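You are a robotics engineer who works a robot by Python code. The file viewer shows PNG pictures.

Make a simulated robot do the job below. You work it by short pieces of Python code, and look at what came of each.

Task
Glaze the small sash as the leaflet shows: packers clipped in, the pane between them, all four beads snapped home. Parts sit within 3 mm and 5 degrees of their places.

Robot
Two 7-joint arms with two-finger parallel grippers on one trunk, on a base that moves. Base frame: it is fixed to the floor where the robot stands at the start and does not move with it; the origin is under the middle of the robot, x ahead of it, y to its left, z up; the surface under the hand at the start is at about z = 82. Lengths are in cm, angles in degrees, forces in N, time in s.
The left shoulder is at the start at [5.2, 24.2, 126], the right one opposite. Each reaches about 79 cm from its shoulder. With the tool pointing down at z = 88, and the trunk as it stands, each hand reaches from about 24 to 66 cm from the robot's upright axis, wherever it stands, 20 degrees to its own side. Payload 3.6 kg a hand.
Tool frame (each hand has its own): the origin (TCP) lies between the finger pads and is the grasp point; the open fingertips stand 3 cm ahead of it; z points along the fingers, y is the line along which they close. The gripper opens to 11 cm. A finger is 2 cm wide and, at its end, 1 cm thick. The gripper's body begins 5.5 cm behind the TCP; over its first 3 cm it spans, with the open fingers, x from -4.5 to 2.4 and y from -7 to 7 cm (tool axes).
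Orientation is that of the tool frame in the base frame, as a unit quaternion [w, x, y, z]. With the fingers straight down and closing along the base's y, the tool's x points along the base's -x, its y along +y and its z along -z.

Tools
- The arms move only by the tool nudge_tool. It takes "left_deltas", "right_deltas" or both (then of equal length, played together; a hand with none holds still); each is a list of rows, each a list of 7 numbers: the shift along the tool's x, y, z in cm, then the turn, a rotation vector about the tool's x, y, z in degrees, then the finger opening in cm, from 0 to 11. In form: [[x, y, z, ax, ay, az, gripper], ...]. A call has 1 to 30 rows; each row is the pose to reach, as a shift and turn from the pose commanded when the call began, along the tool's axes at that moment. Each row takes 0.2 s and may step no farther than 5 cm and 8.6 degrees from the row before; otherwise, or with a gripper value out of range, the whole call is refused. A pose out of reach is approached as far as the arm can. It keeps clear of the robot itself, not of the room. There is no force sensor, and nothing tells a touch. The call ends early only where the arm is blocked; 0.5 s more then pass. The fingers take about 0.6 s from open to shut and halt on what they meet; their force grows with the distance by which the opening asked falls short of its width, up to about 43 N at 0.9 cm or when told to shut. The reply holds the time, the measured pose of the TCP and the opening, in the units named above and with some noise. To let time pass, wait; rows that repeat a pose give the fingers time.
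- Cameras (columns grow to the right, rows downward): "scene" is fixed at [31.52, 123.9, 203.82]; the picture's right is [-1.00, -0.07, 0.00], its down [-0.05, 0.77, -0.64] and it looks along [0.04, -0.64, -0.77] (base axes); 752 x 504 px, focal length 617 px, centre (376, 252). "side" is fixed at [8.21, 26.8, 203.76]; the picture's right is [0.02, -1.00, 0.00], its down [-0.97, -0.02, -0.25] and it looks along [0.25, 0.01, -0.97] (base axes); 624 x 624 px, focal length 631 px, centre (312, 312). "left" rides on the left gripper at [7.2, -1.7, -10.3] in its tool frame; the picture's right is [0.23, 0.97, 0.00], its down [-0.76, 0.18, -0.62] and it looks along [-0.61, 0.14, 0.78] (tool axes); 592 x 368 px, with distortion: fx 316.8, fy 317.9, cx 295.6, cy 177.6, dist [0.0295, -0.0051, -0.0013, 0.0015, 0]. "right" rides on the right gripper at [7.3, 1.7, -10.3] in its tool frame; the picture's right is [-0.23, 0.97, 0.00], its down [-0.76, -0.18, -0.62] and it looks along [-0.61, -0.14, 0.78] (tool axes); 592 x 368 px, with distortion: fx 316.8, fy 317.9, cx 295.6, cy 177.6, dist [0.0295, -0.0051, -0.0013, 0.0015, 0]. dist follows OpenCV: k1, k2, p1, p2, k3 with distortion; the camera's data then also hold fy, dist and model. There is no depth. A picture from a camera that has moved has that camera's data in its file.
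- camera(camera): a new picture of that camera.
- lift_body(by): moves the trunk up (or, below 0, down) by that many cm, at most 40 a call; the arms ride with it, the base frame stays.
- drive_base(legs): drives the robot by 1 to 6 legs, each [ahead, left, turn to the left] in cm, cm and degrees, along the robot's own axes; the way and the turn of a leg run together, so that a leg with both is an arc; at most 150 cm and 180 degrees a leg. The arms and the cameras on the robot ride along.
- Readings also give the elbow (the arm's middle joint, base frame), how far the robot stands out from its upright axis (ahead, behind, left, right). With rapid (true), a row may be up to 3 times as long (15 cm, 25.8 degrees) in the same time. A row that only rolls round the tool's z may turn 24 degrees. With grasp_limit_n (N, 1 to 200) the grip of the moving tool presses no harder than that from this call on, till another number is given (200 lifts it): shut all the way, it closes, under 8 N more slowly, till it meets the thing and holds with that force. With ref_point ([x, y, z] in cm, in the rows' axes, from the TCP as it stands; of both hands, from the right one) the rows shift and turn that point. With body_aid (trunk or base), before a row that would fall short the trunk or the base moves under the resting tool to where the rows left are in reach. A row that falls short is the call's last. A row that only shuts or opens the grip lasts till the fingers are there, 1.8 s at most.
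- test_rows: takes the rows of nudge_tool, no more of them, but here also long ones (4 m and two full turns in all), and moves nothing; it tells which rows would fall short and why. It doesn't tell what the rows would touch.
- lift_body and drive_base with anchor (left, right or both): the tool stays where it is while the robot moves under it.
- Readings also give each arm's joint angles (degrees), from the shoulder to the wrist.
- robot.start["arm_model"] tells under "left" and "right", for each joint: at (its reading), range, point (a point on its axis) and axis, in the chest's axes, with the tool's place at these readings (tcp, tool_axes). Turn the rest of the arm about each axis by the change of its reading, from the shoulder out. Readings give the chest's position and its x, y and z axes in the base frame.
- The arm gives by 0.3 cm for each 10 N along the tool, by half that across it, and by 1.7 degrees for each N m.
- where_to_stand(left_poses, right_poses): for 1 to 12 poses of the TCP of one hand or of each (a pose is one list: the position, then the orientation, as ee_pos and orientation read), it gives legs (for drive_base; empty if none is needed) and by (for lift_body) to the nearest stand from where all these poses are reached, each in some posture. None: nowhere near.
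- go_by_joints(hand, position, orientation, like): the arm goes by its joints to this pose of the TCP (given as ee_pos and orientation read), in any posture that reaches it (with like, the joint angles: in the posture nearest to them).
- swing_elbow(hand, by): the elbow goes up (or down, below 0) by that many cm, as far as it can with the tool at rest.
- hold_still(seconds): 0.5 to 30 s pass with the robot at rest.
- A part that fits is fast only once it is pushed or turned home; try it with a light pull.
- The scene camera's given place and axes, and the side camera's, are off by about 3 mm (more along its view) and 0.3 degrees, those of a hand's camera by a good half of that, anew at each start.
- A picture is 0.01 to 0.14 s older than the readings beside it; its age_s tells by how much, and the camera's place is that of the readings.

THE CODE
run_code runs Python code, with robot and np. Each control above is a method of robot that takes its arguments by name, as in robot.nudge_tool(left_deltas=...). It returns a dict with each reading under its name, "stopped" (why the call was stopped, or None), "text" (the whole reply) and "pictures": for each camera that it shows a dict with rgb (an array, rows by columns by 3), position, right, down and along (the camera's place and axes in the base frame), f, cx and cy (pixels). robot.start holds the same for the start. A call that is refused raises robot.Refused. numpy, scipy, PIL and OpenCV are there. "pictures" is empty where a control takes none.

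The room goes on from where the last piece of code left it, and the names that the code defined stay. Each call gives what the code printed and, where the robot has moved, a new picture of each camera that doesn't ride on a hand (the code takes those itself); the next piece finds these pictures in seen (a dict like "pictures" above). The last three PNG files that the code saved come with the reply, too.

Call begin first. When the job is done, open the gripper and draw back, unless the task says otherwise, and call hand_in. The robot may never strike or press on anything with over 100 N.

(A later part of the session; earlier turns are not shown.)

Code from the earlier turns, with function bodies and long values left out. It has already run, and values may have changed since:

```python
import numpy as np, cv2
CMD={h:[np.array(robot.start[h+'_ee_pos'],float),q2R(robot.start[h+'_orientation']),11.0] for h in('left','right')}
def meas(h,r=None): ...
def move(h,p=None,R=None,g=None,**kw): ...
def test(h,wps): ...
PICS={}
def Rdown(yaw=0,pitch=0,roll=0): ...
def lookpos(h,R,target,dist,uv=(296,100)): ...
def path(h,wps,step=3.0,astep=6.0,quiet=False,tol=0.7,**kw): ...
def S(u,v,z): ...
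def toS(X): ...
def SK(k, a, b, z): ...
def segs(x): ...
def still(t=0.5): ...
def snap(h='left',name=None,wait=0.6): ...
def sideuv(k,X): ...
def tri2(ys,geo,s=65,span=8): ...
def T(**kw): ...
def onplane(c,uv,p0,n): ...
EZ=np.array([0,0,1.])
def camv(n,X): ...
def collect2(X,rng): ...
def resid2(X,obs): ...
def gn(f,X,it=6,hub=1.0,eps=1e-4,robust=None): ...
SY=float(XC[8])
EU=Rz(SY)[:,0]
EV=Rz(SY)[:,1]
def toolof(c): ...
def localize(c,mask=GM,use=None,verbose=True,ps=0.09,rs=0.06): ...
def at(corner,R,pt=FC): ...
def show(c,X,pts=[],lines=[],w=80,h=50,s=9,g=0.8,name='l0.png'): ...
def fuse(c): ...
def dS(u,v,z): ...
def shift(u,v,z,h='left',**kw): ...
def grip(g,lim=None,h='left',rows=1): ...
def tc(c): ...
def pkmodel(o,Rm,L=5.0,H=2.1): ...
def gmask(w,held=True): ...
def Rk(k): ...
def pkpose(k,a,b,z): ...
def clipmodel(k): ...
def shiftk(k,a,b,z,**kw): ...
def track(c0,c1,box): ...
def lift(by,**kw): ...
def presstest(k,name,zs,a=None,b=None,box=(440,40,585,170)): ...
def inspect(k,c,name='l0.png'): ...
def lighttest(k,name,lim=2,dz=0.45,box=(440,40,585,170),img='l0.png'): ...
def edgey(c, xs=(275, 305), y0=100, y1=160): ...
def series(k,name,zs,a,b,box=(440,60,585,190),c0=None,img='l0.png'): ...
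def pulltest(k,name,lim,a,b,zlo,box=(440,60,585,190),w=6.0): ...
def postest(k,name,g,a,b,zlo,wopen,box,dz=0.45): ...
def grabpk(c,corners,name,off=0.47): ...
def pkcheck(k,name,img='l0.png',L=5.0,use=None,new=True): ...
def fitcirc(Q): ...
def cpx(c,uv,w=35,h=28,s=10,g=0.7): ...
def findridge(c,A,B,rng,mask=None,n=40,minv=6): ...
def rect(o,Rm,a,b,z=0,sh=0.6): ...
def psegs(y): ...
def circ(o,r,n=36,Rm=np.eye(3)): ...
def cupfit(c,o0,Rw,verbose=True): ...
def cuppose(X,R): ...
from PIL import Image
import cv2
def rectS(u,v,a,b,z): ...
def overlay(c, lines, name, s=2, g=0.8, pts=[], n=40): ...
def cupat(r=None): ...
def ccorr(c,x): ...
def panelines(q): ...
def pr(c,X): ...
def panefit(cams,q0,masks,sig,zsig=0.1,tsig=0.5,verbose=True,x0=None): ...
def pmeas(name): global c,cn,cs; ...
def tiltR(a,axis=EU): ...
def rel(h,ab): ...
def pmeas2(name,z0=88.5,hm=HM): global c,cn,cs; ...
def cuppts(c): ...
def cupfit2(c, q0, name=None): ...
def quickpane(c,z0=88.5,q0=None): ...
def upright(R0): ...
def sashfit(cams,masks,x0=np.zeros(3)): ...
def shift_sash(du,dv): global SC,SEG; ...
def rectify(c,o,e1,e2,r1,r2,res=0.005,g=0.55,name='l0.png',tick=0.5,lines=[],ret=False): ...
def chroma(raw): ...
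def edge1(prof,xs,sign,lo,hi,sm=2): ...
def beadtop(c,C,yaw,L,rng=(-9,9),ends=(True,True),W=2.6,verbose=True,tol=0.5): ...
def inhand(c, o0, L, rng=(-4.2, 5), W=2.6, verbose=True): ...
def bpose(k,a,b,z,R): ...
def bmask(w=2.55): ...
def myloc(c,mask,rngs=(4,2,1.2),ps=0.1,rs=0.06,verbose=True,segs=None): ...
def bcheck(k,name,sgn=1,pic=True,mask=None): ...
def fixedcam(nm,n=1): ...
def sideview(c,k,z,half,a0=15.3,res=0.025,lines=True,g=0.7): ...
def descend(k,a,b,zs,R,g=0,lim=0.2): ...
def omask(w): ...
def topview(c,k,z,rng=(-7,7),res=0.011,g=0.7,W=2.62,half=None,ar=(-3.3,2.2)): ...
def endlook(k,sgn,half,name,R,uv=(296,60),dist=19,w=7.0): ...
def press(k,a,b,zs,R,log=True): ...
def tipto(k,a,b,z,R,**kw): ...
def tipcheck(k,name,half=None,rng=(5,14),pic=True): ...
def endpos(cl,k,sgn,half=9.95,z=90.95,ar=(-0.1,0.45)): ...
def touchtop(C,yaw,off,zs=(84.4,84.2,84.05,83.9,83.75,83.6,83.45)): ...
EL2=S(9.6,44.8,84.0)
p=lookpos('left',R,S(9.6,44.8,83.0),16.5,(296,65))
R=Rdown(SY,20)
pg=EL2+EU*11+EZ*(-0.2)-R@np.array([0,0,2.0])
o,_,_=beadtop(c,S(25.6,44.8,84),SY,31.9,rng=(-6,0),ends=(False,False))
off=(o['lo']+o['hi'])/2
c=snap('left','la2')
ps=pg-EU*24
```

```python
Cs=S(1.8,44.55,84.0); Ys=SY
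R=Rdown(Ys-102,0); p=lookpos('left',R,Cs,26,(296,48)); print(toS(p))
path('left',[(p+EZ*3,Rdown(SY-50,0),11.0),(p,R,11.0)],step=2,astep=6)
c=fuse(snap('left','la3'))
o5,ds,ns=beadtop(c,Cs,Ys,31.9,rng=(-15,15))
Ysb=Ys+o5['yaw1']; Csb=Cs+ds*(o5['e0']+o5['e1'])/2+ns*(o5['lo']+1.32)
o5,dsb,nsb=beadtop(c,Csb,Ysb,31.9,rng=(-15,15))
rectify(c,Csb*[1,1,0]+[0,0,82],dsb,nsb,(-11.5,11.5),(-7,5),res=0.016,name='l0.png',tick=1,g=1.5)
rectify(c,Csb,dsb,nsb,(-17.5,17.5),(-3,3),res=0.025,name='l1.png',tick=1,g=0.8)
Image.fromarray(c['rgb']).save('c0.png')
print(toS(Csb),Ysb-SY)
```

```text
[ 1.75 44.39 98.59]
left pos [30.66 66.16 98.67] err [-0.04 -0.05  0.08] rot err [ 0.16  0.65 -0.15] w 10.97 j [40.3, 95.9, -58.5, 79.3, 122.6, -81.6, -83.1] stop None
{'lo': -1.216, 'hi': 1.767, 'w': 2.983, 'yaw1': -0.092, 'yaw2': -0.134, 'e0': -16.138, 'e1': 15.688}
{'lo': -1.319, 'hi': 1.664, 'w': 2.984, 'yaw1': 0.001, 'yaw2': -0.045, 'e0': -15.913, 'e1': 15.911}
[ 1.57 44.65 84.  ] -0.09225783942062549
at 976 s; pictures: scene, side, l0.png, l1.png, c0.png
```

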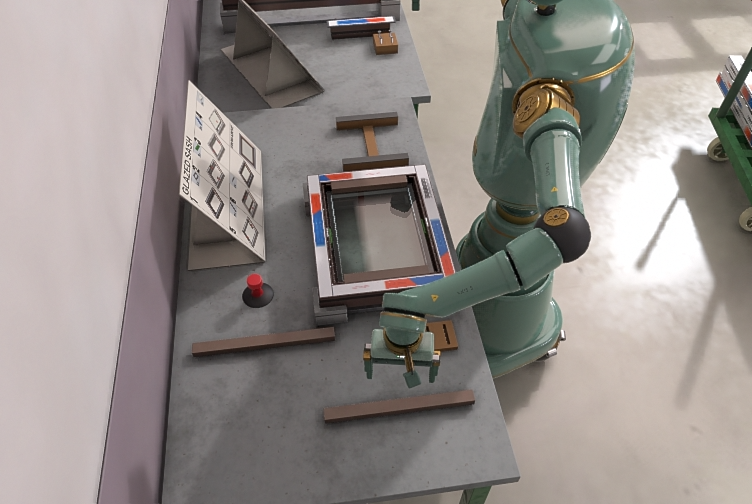

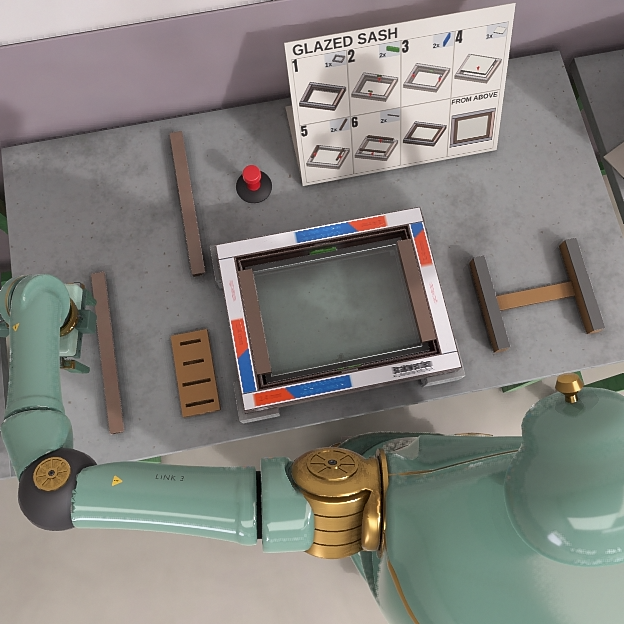

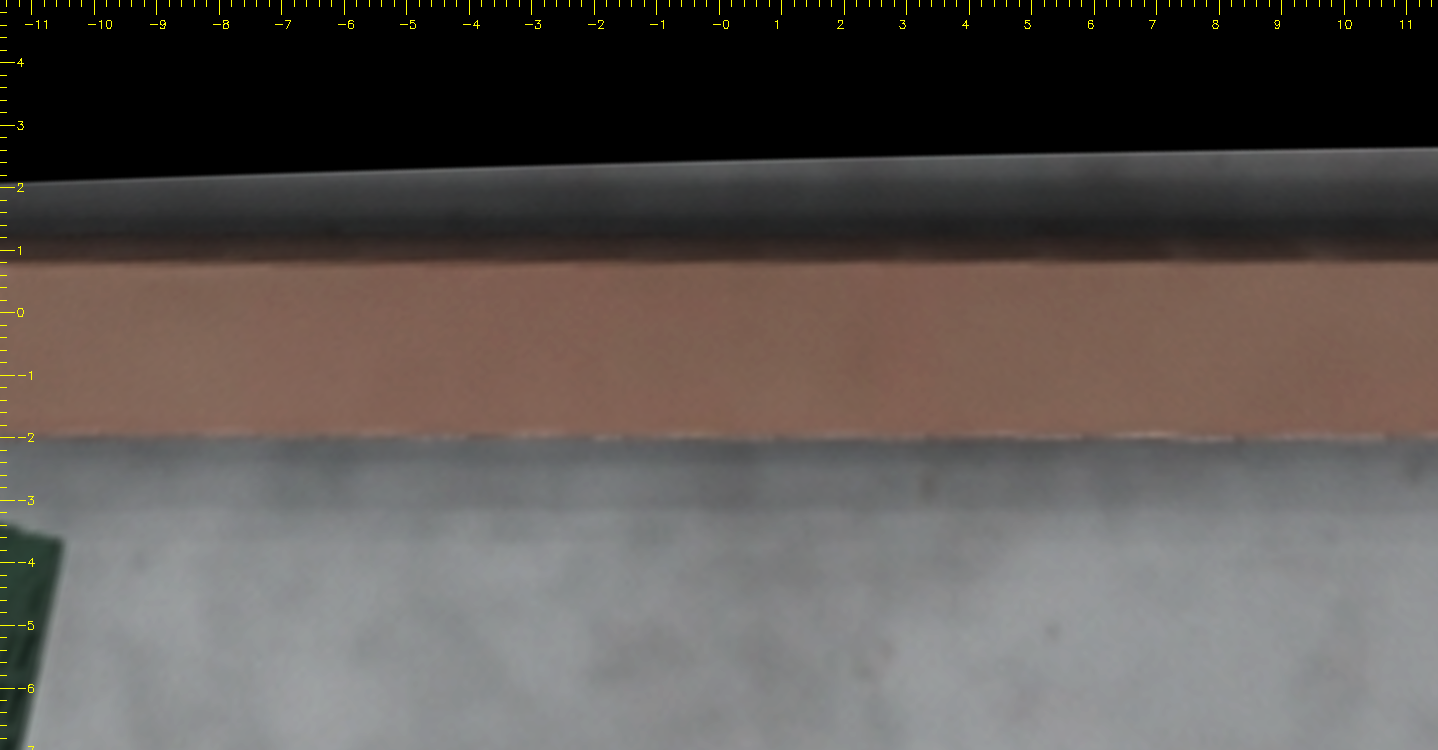

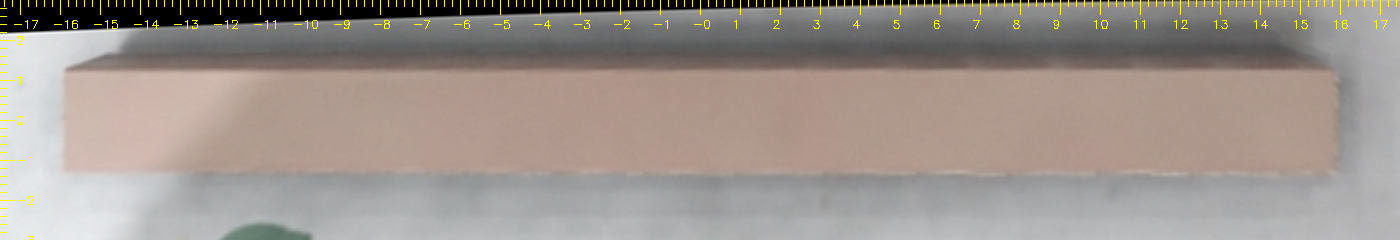

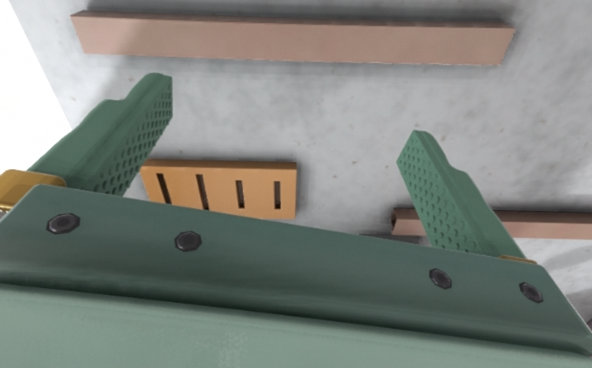

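```python
Rg=Rdown(Ysb,0)
path('left',[(Csb+EZ*12,Rdown(SY-50,0),6.0),(Csb+EZ*8,Rg,4.0)],step=2,astep=6)
grip(0,200)
zt=touchtop(Csb,Ysb,0.35)
grip(4.6)
move('left',Csb*[1,1,0]+EZ*88.0,Rg,4.6,quiet=True)
move('left',Csb*[1,1,0]+EZ*(zt-0.36),Rg,4.6,step=0.5)
c=snap('left','la4')
cw,C_=inhand(c,np.array([0,0,2.78]),19.8)
beadtop(cw,C_,0,19.8,rng=(-4.2,-1.7),ends=(False,False)); beadtop(cw,C_,0,19.8,rng=(-4.2,5),ends=(False,False))
def tex(c,C,d,n,r1,r2,res=0.02):
    from scipy.ndimage import gaussian_filter
    raw=rectify(c,C*[1,1,0]+[0,0,82],d,n,r1,r2,res=res,ret=True)[1].astype(float)
    g=np.log(raw.mean(-1)+5); return gaussian_filter(g,3)-gaussian_filter(g,25)
def texpic(cs_,C,d,n,r1,r2):
    return np.vstack([np.clip(128+tex(c,C,d,n,r1,r2,res=0.015)*2000,0,255).astype(np.uint8) for c in cs_])
Image.fromarray(texpic([fuse(PICS['la3']),fuse(PICS['la4'])],Csb,dsb,nsb,(-6,12),(-9,-2.2))).save('l0.png')
Image.fromarray(c['rgb']).save('c0.png')
```

```text
left pos [30.41 66.49 92.03] err [-0.06  0.06  0.03] rot err [0.   0.   0.02] w 4.0 j [32.2, 90.2, -58.3, 73.5, 119.6, -71.0, 12.7] stop None
width 0.0 None
84.4 84.28 [-0.06 -0.02 -0.12]
84.2 84.23 [-0.03 -0.01  0.03]
84.05 84.11 [-0.1   0.08  0.06]
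83.9 83.91 [-0.18 -0.01  0.01]
83.75 83.91 [-0.18 -0.01  0.16]
83.6 83.91 [-0.18 -0.01  0.31]
83.45 83.91 [-0.18  0.    0.46]
{'lo': -1.43, 'hi': 1.179, 'w': 2.61, 'yaw1': 0.037, 'yaw2': -0.109}
width 4.54 None
left pos [30.41 66.27 86.68] err [-0.06 -0.16  0.07] rot err [0.   0.   0.02] w 4.54 j [29.4, 83.4, -59.2, 66.6, 116.8, -65.6, 8.6] stop None
{'lo': -1.363, 'hi': 1.294, 'w': 2.657, 'yaw1': 0.045, 'yaw2': 0.216}
{'lo': -1.371, 'hi': 1.287, 'w': 2.658, 'yaw1': -0.087, 'yaw2': 0.087}
at 989 s; pictures: scene, side, l0.png, c0.png
```

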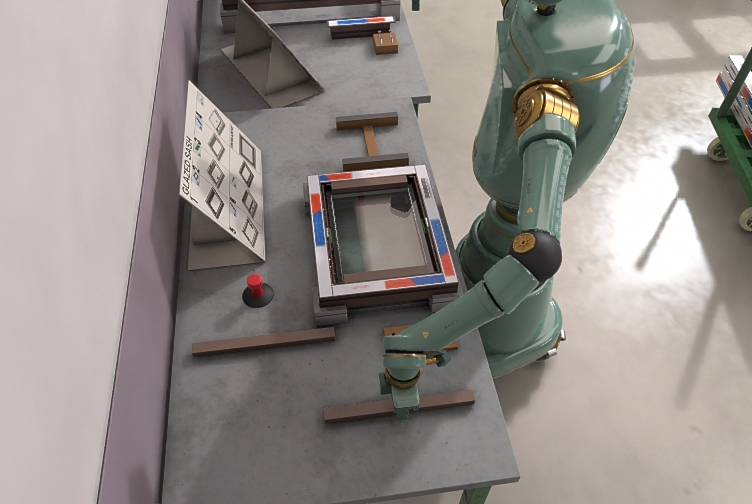

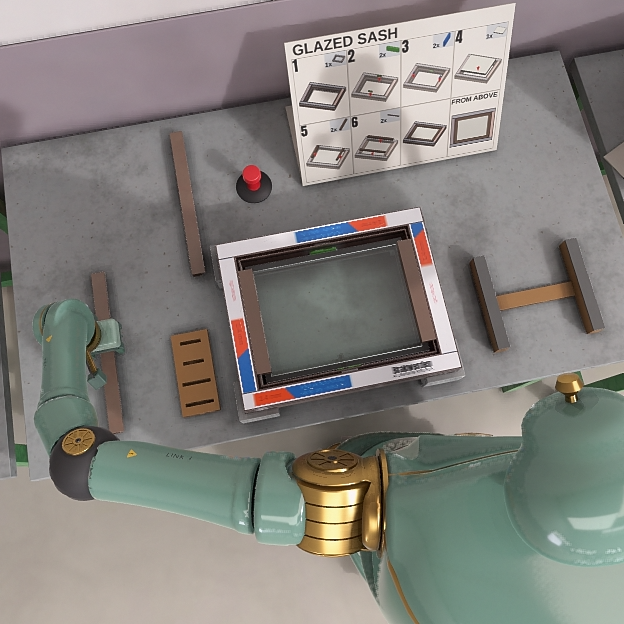

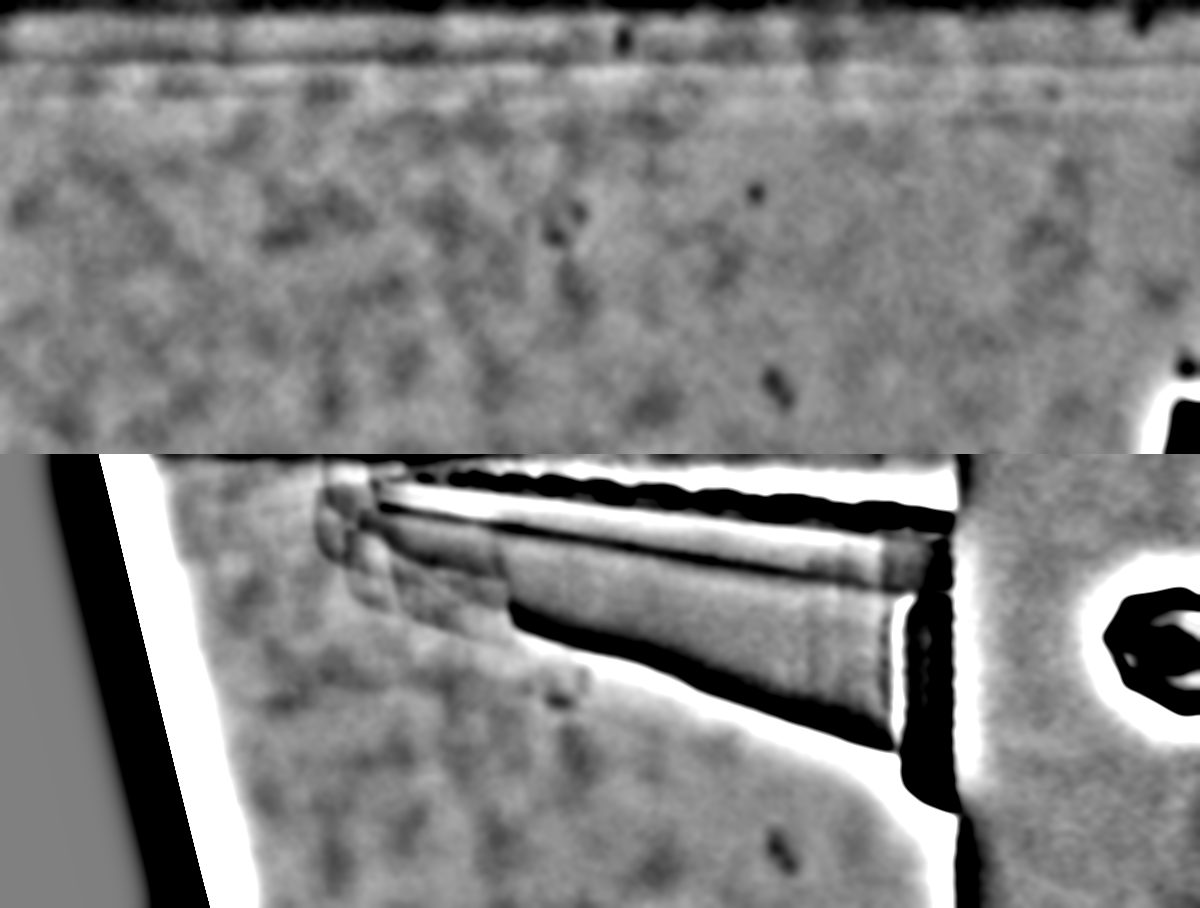

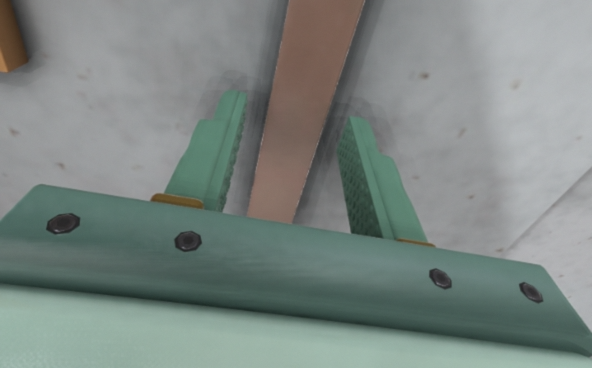

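```python
def texshift(c0,c1,C,d,n,r1,r2,res=0.02,m=0.6):
    a=tex(c0,C,d,n,(r1[0]-2,r1[1]+2),(r2[0]-2,r2[1]+2),res); b=tex(c1,C,d,n,(r1[0]-2,r1[1]+2),(r2[0]-2,r2[1]+2),res)
    k=int(2/res); mm=int(m/res)
    t=b[k:-k,k:-k].astype(np.float32); s=a[k-mm:-k+mm,k-mm:-k+mm].astype(np.float32)
    r=cv2.matchTemplate(s,t,cv2.TM_CCOEFF_NORMED); j,i=np.unravel_index(r.argmax(),r.shape)
    return np.array([-(i-mm)*res,(j-mm)*res]).round(3),round(float(r.max()),2)
grip(0,35)
c=snap('left','la5'); cf=fuse(c); c0=fuse(PICS['la3'])
for r1,r2 in [((-1.2,1.5),(-9,-5)),((1.5,4),(-9,-5.3)),((4,6.5),(-9,-6.5))]:
    print(r1,texshift(c0,cf,Csb,dsb,nsb,r1,r2))
pt,Rt=toolof(cf)[:2]
print('bead centre in tool',Rt.T@(Csb-pt))
cw,C_=inhand(c,np.array([0,0,2.78]),19.8)
beadtop(cw,C_,0,19.8,rng=(-4.2,-1.7),ends=(False,False));beadtop(cw,C_,0,19.8,rng=(-4.2,5),ends=(False,False),tol=0.25)
o,_,_=beadtop(cf,Csb,Ysb,19.8,rng=(-4.2,5),ends=(False,False),tol=0.35)
```

```text
width 2.58 None
(-1.2, 1.5) (array([ 0.06, -0.16]), 0.97)
(1.5, 4) (array([ 0.06, -0.16]), 0.97)
(4, 6.5) (array([ 0.06, -0.16]), 0.95)
bead centre in tool [-0.08  0.07  2.67]
{'lo': -1.324, 'hi': 1.316, 'w': 2.639, 'yaw1': 0.036, 'yaw2': 0.023}
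{'lo': -1.249, 'hi': 1.316, 'w': 2.565, 'yaw1': 2.766, 'yaw2': 0.067}
{'lo': -1.322, 'hi': 1.219, 'w': 2.541, 'yaw1': 2.781, 'yaw2': 0.012}
at 990 s; pictures: scene, side
```

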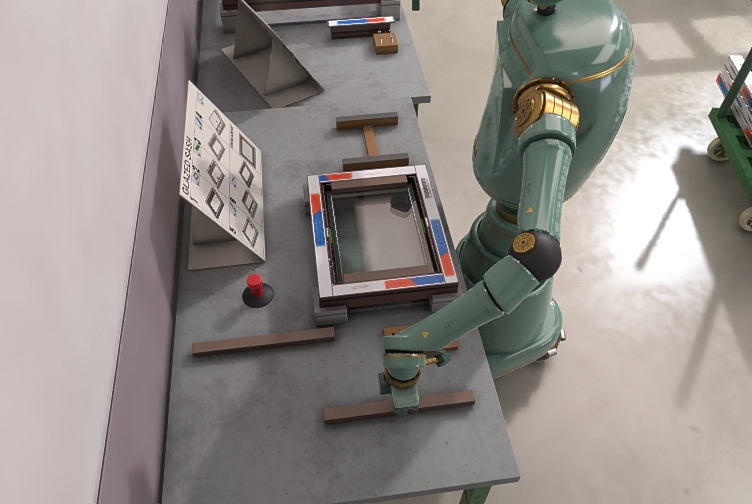

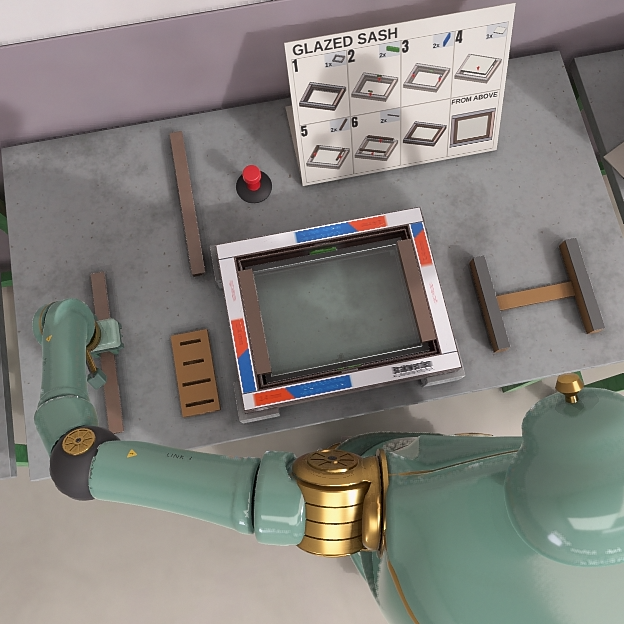

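```python
BO=np.array([-0.14,0.0,2.76]); BYAW=0.06
move('left',CMD['left'][0]+EZ*1.0,Rg,0,step=0.4,quiet=True)
c=snap('left','la6')
cw,C_=inhand(c,np.array([0,0,2.78]),19.8)
beadtop(cw,C_,0,19.8,rng=(-4.2,-1.7),ends=(False,False));beadtop(cw,C_,0,19.8,rng=(-4.2,5),ends=(False,False),tol=0.25)
move('left',CMD['left'][0]*[1,1,0]+EZ*99.5,Rg,0,step=1.2)
R2=Rdown(SY-90-BYAW,0)
wps=[(S(0,25,99.5),Rdown(SY-50,0),0),(S(-4,8,99.5),R2,0),(bpose(2,11.3,0,96,R2),R2,0),(bpose(2,11.3,0,89.3,R2),R2,0)]
test('left',wps)
```

```text
{'lo': -1.329, 'hi': 1.305, 'w': 2.634, 'yaw1': -0.108, 'yaw2': -0.106}
{'lo': -1.252, 'hi': 1.312, 'w': 2.564, 'yaw1': 2.818, 'yaw2': 0.049}
left pos [30.47 66.55 99.57] err [-0.    0.12  0.07] rot err [-0.01  0.11  0.02] w 2.58 j [36.3, 98.2, -54.4, 79.7, 125.1, -81.7, 17.6] stop None
every row is in reach
at 994 s; pictures: scene, side
```

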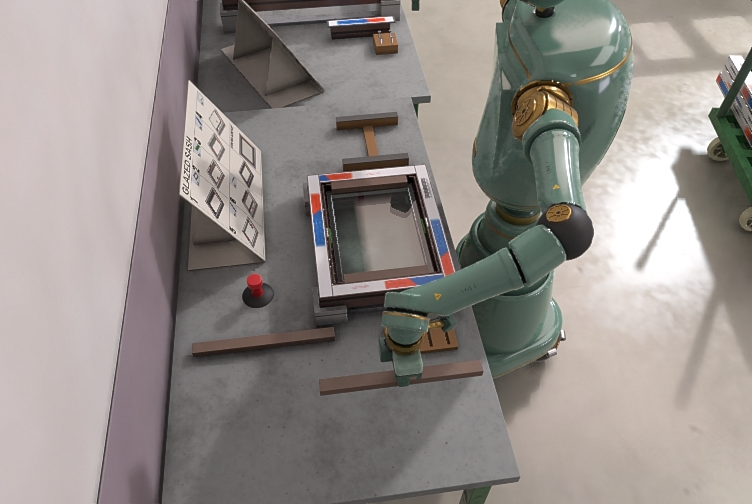

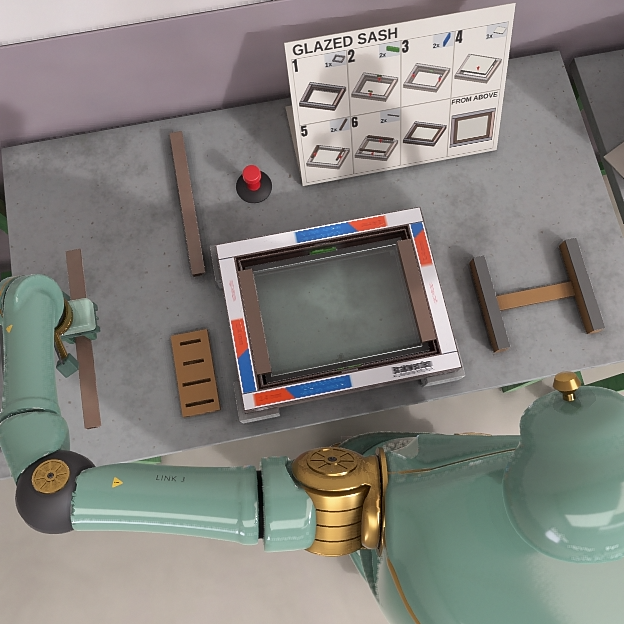

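```python
lift(7)
print(CMD['left'])
CMD['left'][2]=0
path('left',[(S(0,25,101),Rdown(SY-50,0),0),(S(-4,8,99.5),R2,0)],step=1.5,astep=3)
path('left',[(bpose(2,11.3,0,96,R2),R2,0),(bpose(2,11.4,0,94.2,R2),R2,0)],step=1.0,astep=3)
def bmask2():
    m=np.ones((368,592),np.uint8)
    cv2.fillPoly(m,[np.array([[0,205],[35,177],[190,196],[222,120],[243,88],[270,90],[285,0],[368,0],[334,106],[352,110],[376,150],[402,234],[548,258],[592,330],[592,368],[0,368]])],0)
    return m
X,yaw,cl=bcheck(2,'lb0',mask=bmask2())
Image.fromarray(cl['rgb']).save('c0.png')
cn=fixedcam('scene',3); cs=fixedcam('side',3)
Image.fromarray(np.vstack([sideview(cn,2,X[2],15.97,a0=X[0],res=0.027),sideview(cs,2,X[2],15.97,a0=X[0],res=0.027)])).save('l1.png')
```

```text
None [-44.4, 31.9] [ 0.18 -0.16  6.91]
[array([ 30.65,  66.39, 106.48]), array([[-0.98, -0.21, -0.  ],
       [-0.21,  0.98, -0.  ],
       [ 0.  ,  0.  , -1.  ]]), 0]
left pos [32.73 29.27 99.47] err [-0.22 -0.16 -0.03] rot err [-0.04  0.32 -0.07] w 2.58 j [32.2, 62.5, -49.3, 125.3, 97.3, -111.0, 11.3] stop None
left pos [27.38 20.21 96.96] err [-0.04  0.05 -0.  ] rot err [0.05 0.25 0.09] w 2.58 j [31.1, 50.0, -60.4, 132.9, 89.9, -120.3, 33.3] stop None
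loc 0:10/0.06 1:15/0.37 5:26/-0.13 17:10/-0.02 dx [-0.04 -0.03  0.04 -0.01 -0.04  0.03]
bead a,b,z [11.45 -0.06 94.23] yaw -0.09 slope -0.13 cmd [11.4  0.  94.2] read [11.44 -0.08 94.22] w 2.58
at 1007 s; pictures: scene, side, l0.png, c0.png, l1.png
```

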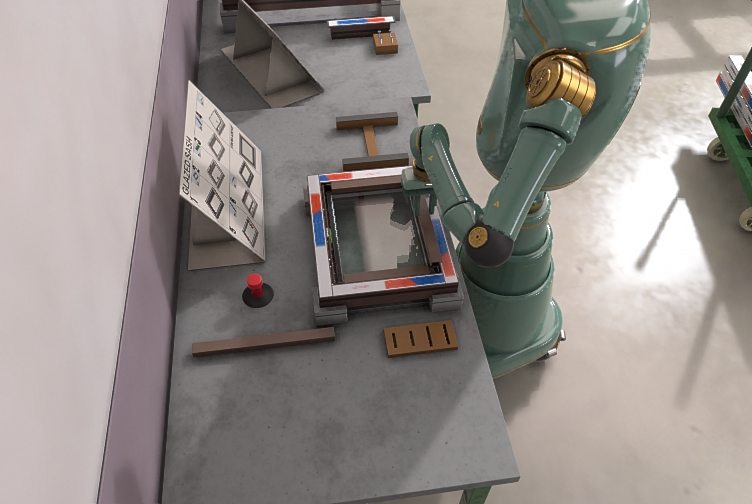

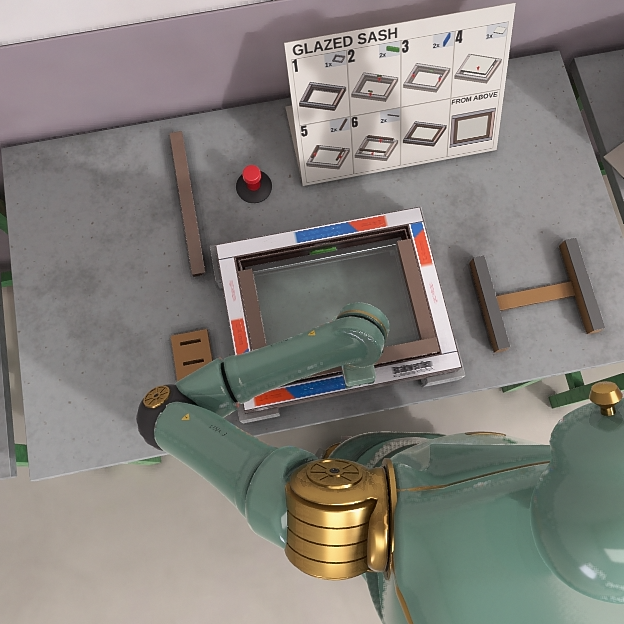

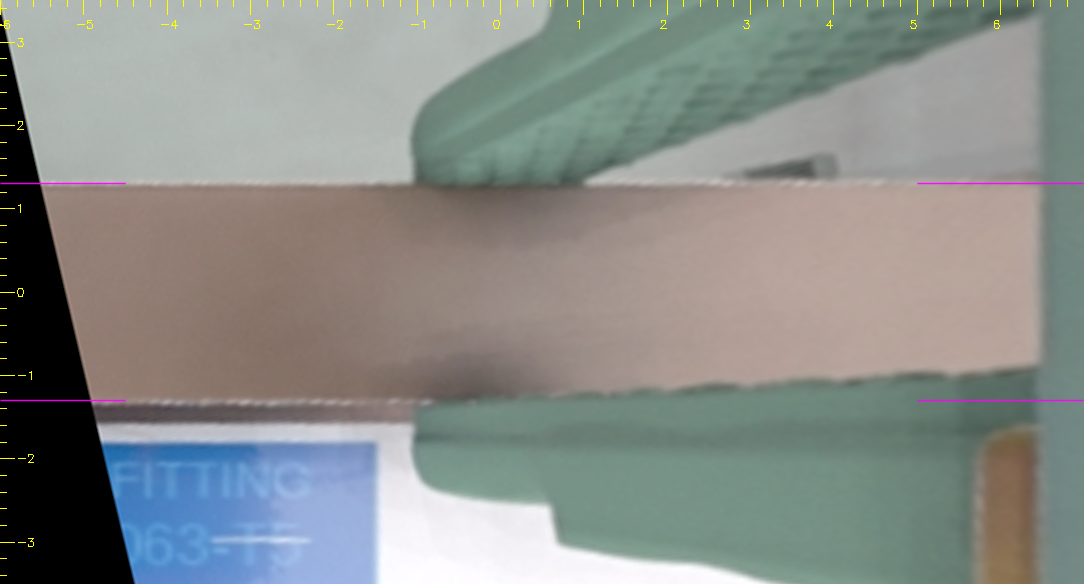

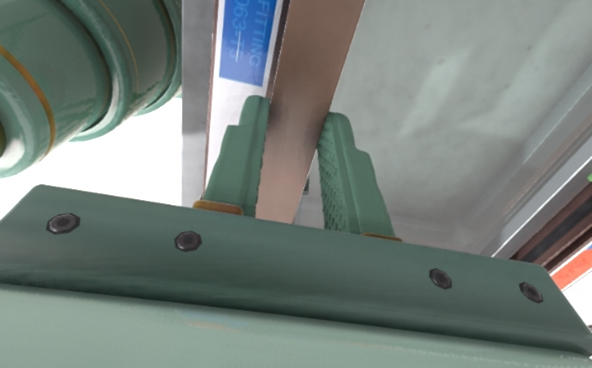

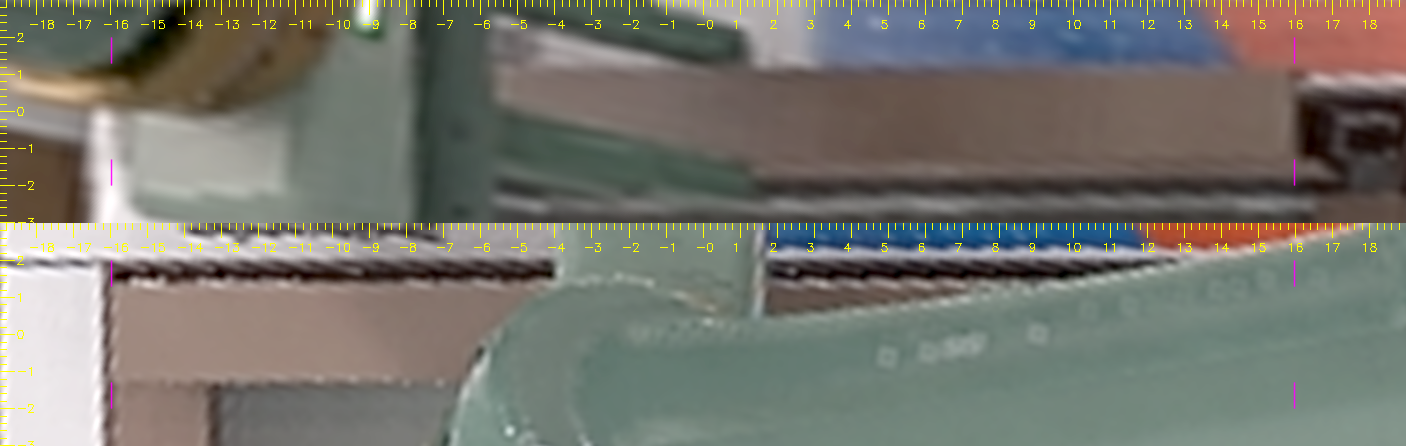

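```python
R2=Rdown(SY-90-BYAW+0.08,0)
descend(2,11.42,0.05,[93.6,93.2,92.95,92.75],R2,lim=0.25)
X,yaw,cl=bcheck(2,'lb1',mask=bmask2())
```

```text
93.6 [11.41  0.05 93.69] dz 0.09 [-0.2  -0.3   0.01] 2.58
93.2 [11.5   0.03 93.08] dz -0.12 [-0.11 -0.23  0.01] 2.58
92.95 [11.39  0.05 92.79] dz -0.16 [-0.11 -0.23  0.01] 2.58
92.75 [11.49  0.03 92.68] dz -0.07 [-0.2  -0.3   0.01] 2.58
loc 0:6/0.12 1:14/0.32 5:26/-0.11 17:5/-0.02 dx [-0.03 -0.09  0.06 -0.02 -0.04  0.03]
bead a,b,z [11.45  0.04 92.76] yaw -0.05 slope -0.04 cmd [11.42  0.05 92.75] read [11.5   0.03 92.68] w 2.58
at 1009 s; pictures: scene, side, l0.png
```

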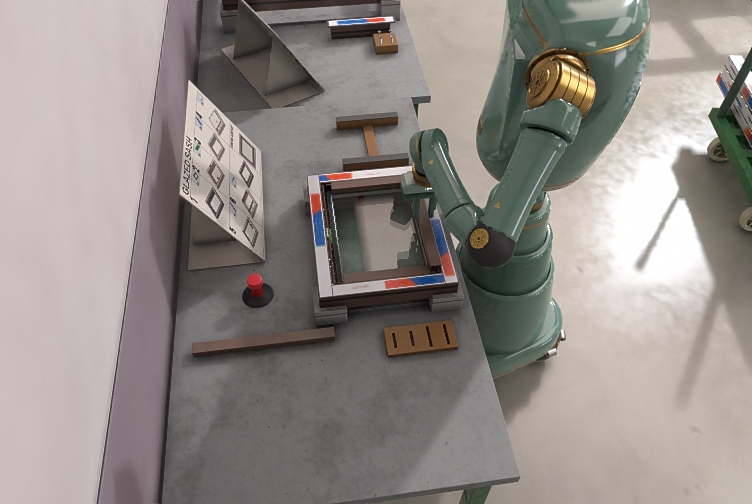

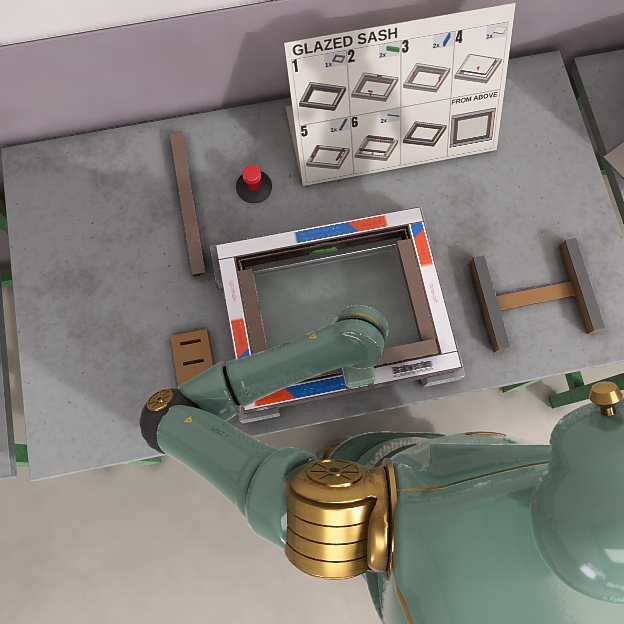

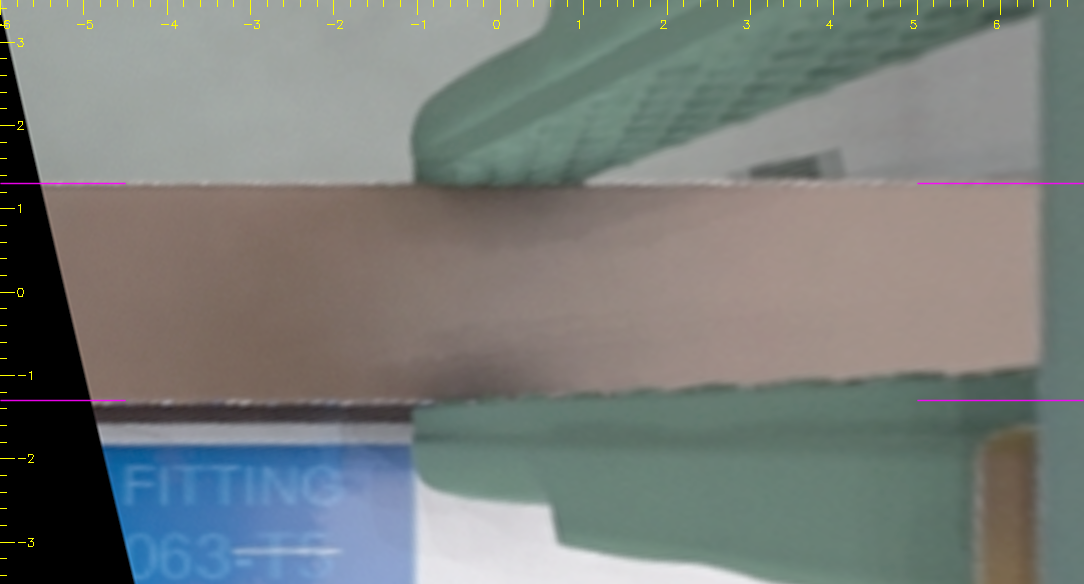

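```python
def inh(name):
    cw,C_=inhand(PICS[name],np.array([0,0,2.78]),19.8)
    a=beadtop(cw,C_,0,19.8,rng=(-4.2,-1.7),ends=(False,False),verbose=False,tol=0.2)[0]
    b=beadtop(cw,C_,0,19.8,rng=(-4.2,5),ends=(False,False),tol=0.2,verbose=False)[0]
    print('   in hand: lo %.3f hi %.3f yaw2 %.2f'%(a['lo'],b['hi'],b['yaw2']))
descend(2,11.33,0.02,[92.72],R2,lim=0.25)
descend(2,11.25,0.02,[92.68],R2,lim=0.25)
X,yaw,cl=bcheck(2,'lb2',mask=bmask2(),pic=False); inh('lb2')
descend(2,11.25,0.02,[92.55,92.42,92.3],R2,lim=0.2)
X,yaw,cl=bcheck(2,'lb3',mask=bmask2()); inh('lb3')
cn=fixedcam('scene',3); cs=fixedcam('side',3)
Image.fromarray(np.vstack([sideview(cn,2,X[2],15.97,a0=X[0],res=0.027),sideview(cs,2,X[2],15.97,a0=X[0],res=0.027)])).save('l1.png')
```

```text
92.72 [11.38 -0.01 92.6 ] dz -0.12 [-0.2  -0.3   0.01] 2.58
92.68 [11.37 -0.01 92.59] dz -0.09 [-0.2  -0.3   0.01] 2.58
loc 0:7/0.08 1:13/0.15 5:26/-0.06 17:5/0.01 dx [-0.07 -0.03  0.09 -0.01 -0.04  0.01]
bead a,b,z [11.39 -0.03 92.65] yaw -0.01 slope -0.16 cmd [11.25  0.02 92.68] read [11.37 -0.01 92.59] w 2.58
   in hand: lo -1.288 hi 1.297 yaw2 0.14
92.55 [11.32 -0.03 92.39] dz -0.16 [-0.2  -0.3   0.01] 2.58
92.42 [11.35  0.   92.16] dz -0.26 [-0.2  -0.3   0.01] 2.58
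92.3 [11.4  -0.13 92.11] dz -0.19 [-0.18 -0.14  0.01] 2.58
loc 0:5/0.10 1:12/0.62 5:28/-0.05 17:5/0.01 dx [-0.07 -0.02  0.03 -0.   -0.03  0.03]
bead a,b,z [11.36 -0.05 92.19] yaw -0.03 slope -0.15 cmd [11.25  0.02 92.3 ] read [11.4  -0.13 92.11] w 2.58
   in hand: lo -1.311 hi 1.298 yaw2 0.17
at 1013 s; pictures: scene, side, l0.png, l1.png
```

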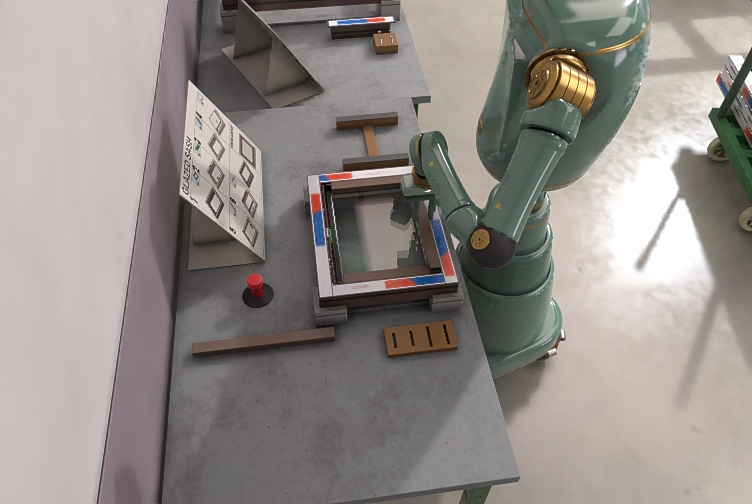

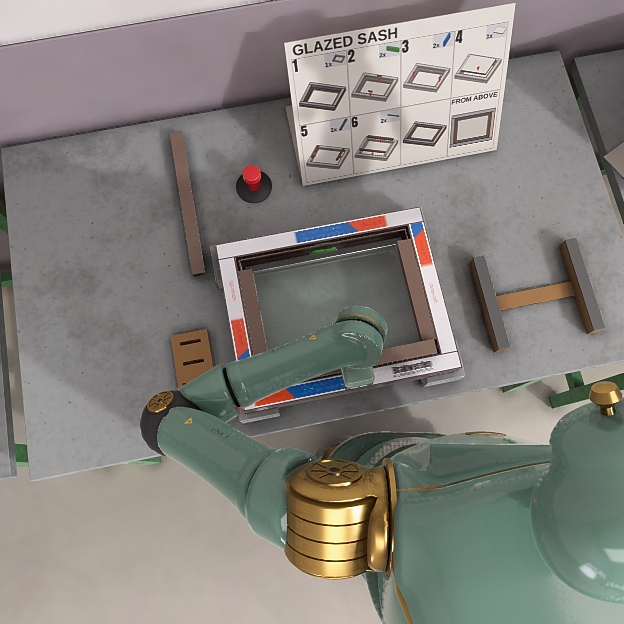

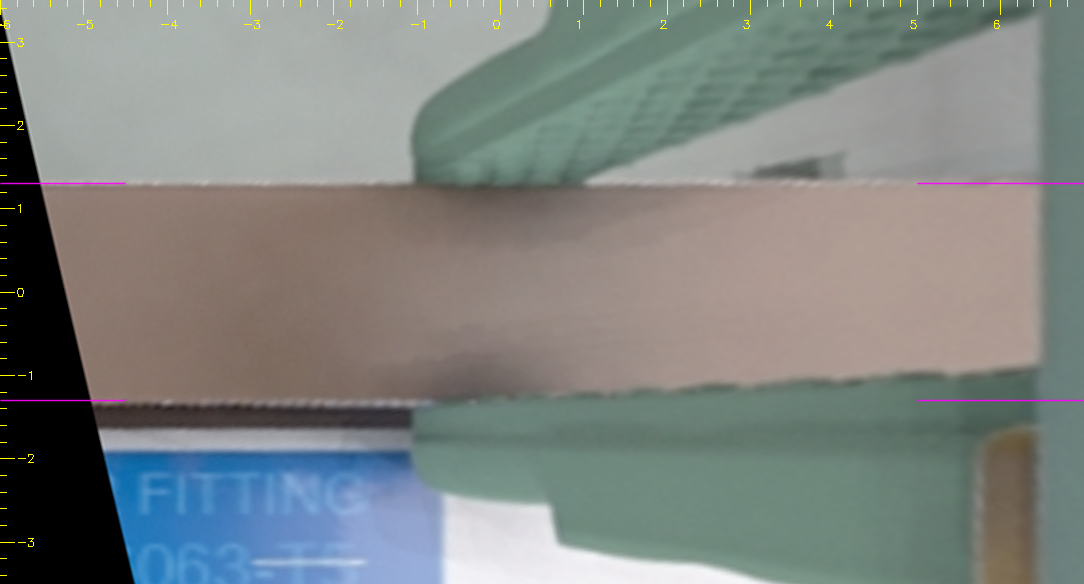

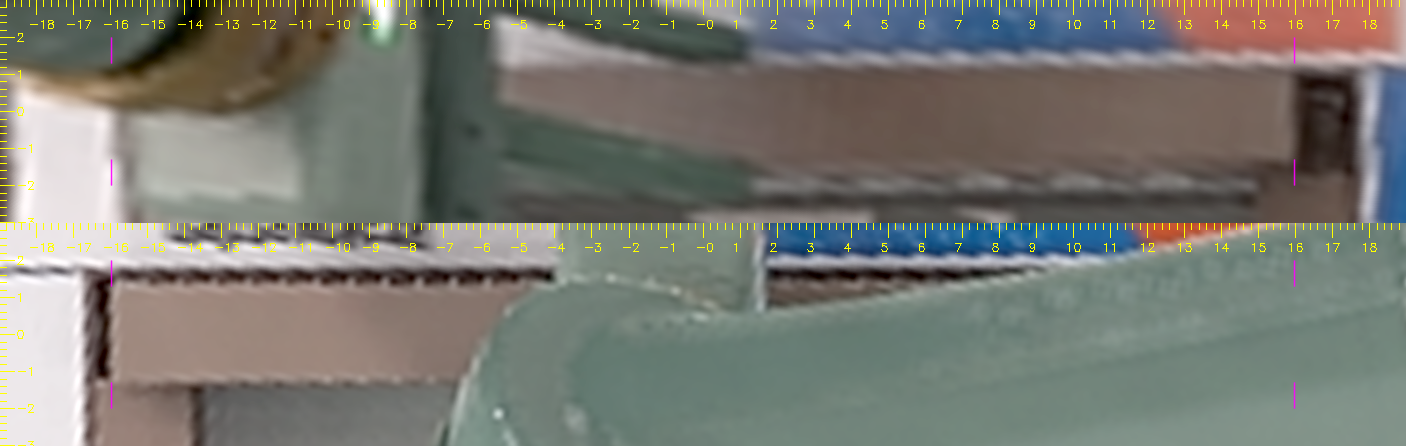

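```python
descend(2,11.27,0.04,[92.05,91.85,91.7,91.55,91.42],R2,lim=0.12)
X,yaw,cl=bcheck(2,'lb4',mask=bmask2()); inh('lb4')
```

```text
92.05 [11.28 -0.02 91.94] dz -0.11 [-0.2  -0.3   0.01] 2.58
91.85 [11.24  0.05 91.83] dz -0.02 [-0.2  -0.3   0.01] 2.58
91.7 [11.32  0.19 91.67] dz -0.03 [-0.11 -0.23  0.01] 2.58
91.55 [11.28  0.04 91.54] dz -0.01 [-0.2  -0.3   0.01] 2.58
91.42 [11.31  0.04 91.49] dz 0.07 [-0.11 -0.23  0.01] 2.58
loc 0:3/0.23 1:11/0.18 5:28/-0.07 17:5/0.01 dx [-0.05  0.03 -0.   -0.   -0.03  0.02]
bead a,b,z [11.36  0.04 91.41] yaw -0.01 slope -0.13 cmd [11.27  0.04 91.42] read [11.37  0.16 91.44] w 2.58
   in hand: lo -1.302 hi 1.298 yaw2 0.16
at 1015 s; pictures: scene, side, l0.png
```

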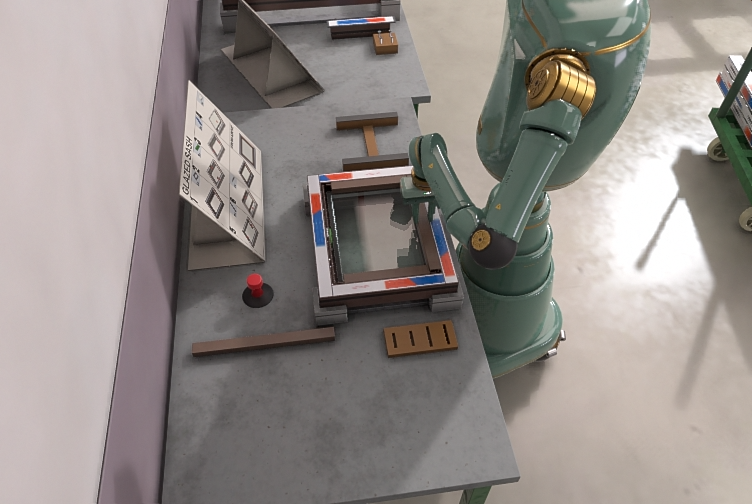

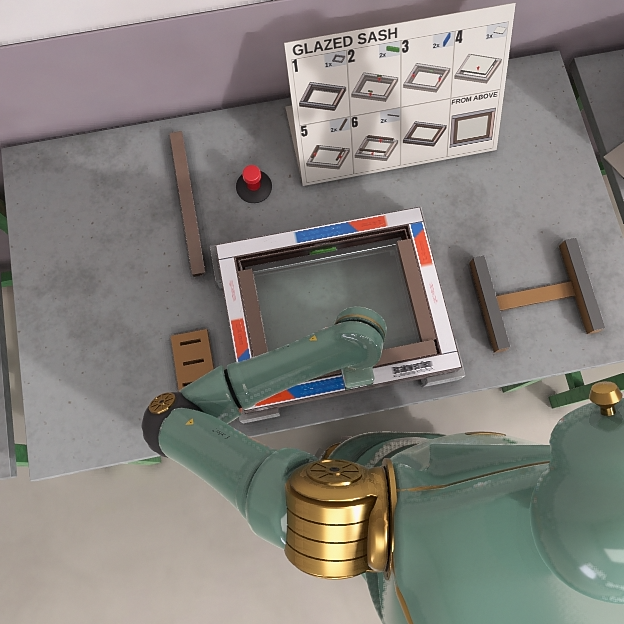

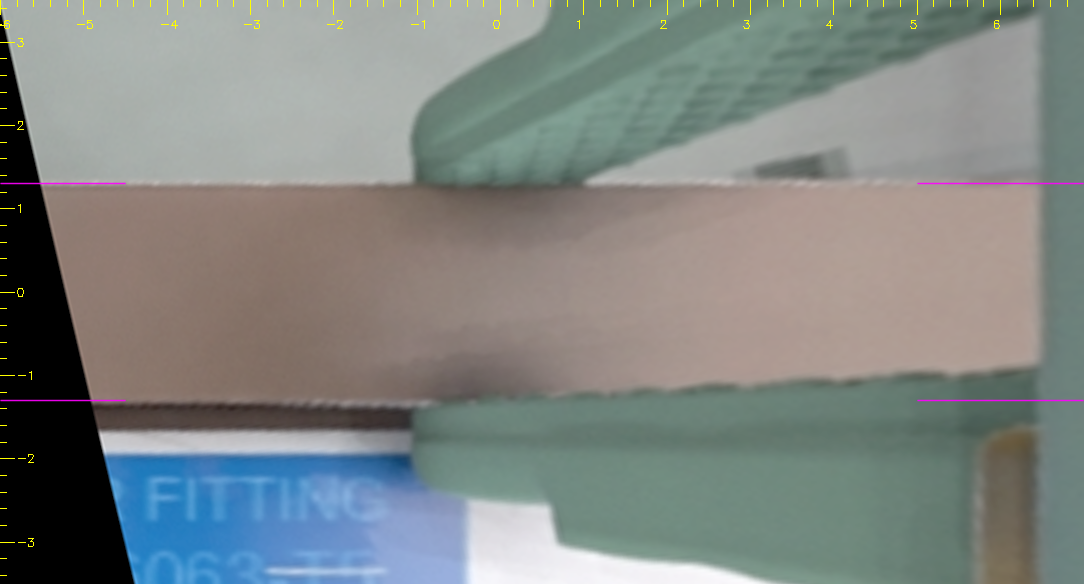

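```python
descend(2,11.3,0.02,[91.3],R2,lim=0.12)
grip(3.4); grip(5.0)
move('left',CMD['left'][0]+EZ*1.2,R2,5.0,step=0.5,quiet=True)
c=snap('left','lb5')
cl=myloc(fuse(c),omask(5.0))
Image.fromarray(topview(cl,2,90.93)).save('l1.png')
move('left',CMD['left'][0]+EZ*3,R2,7.0,quiet=True)
Rl=Rdown(SY-90,-12)
for sgn,uv in [(1,(296,60)),(-1,(296,90))]:
    p=lookpos('left',Rl,SK(2,11.3,sgn*15.97,91.0),19,uv); print(toS(p)); test('left',[(p,Rl,7.0)])
```

```text
91.3 [11.35  0.01 91.19] dz -0.11 [-0.11 -0.23  0.01] 2.58
width 3.34 None
width 4.98 None
loc 1:40/0.03 5:11/-0.10 17:2/-0.07 dx [-0.03 -0.08 -0.05 -0.01  0.   -0.03]
[-11.   -19.04  98.21]
every row is in reach
[-11.35  14.46  97.96]
every row is in reach
at 1019 s; pictures: scene, side, l1.png
```

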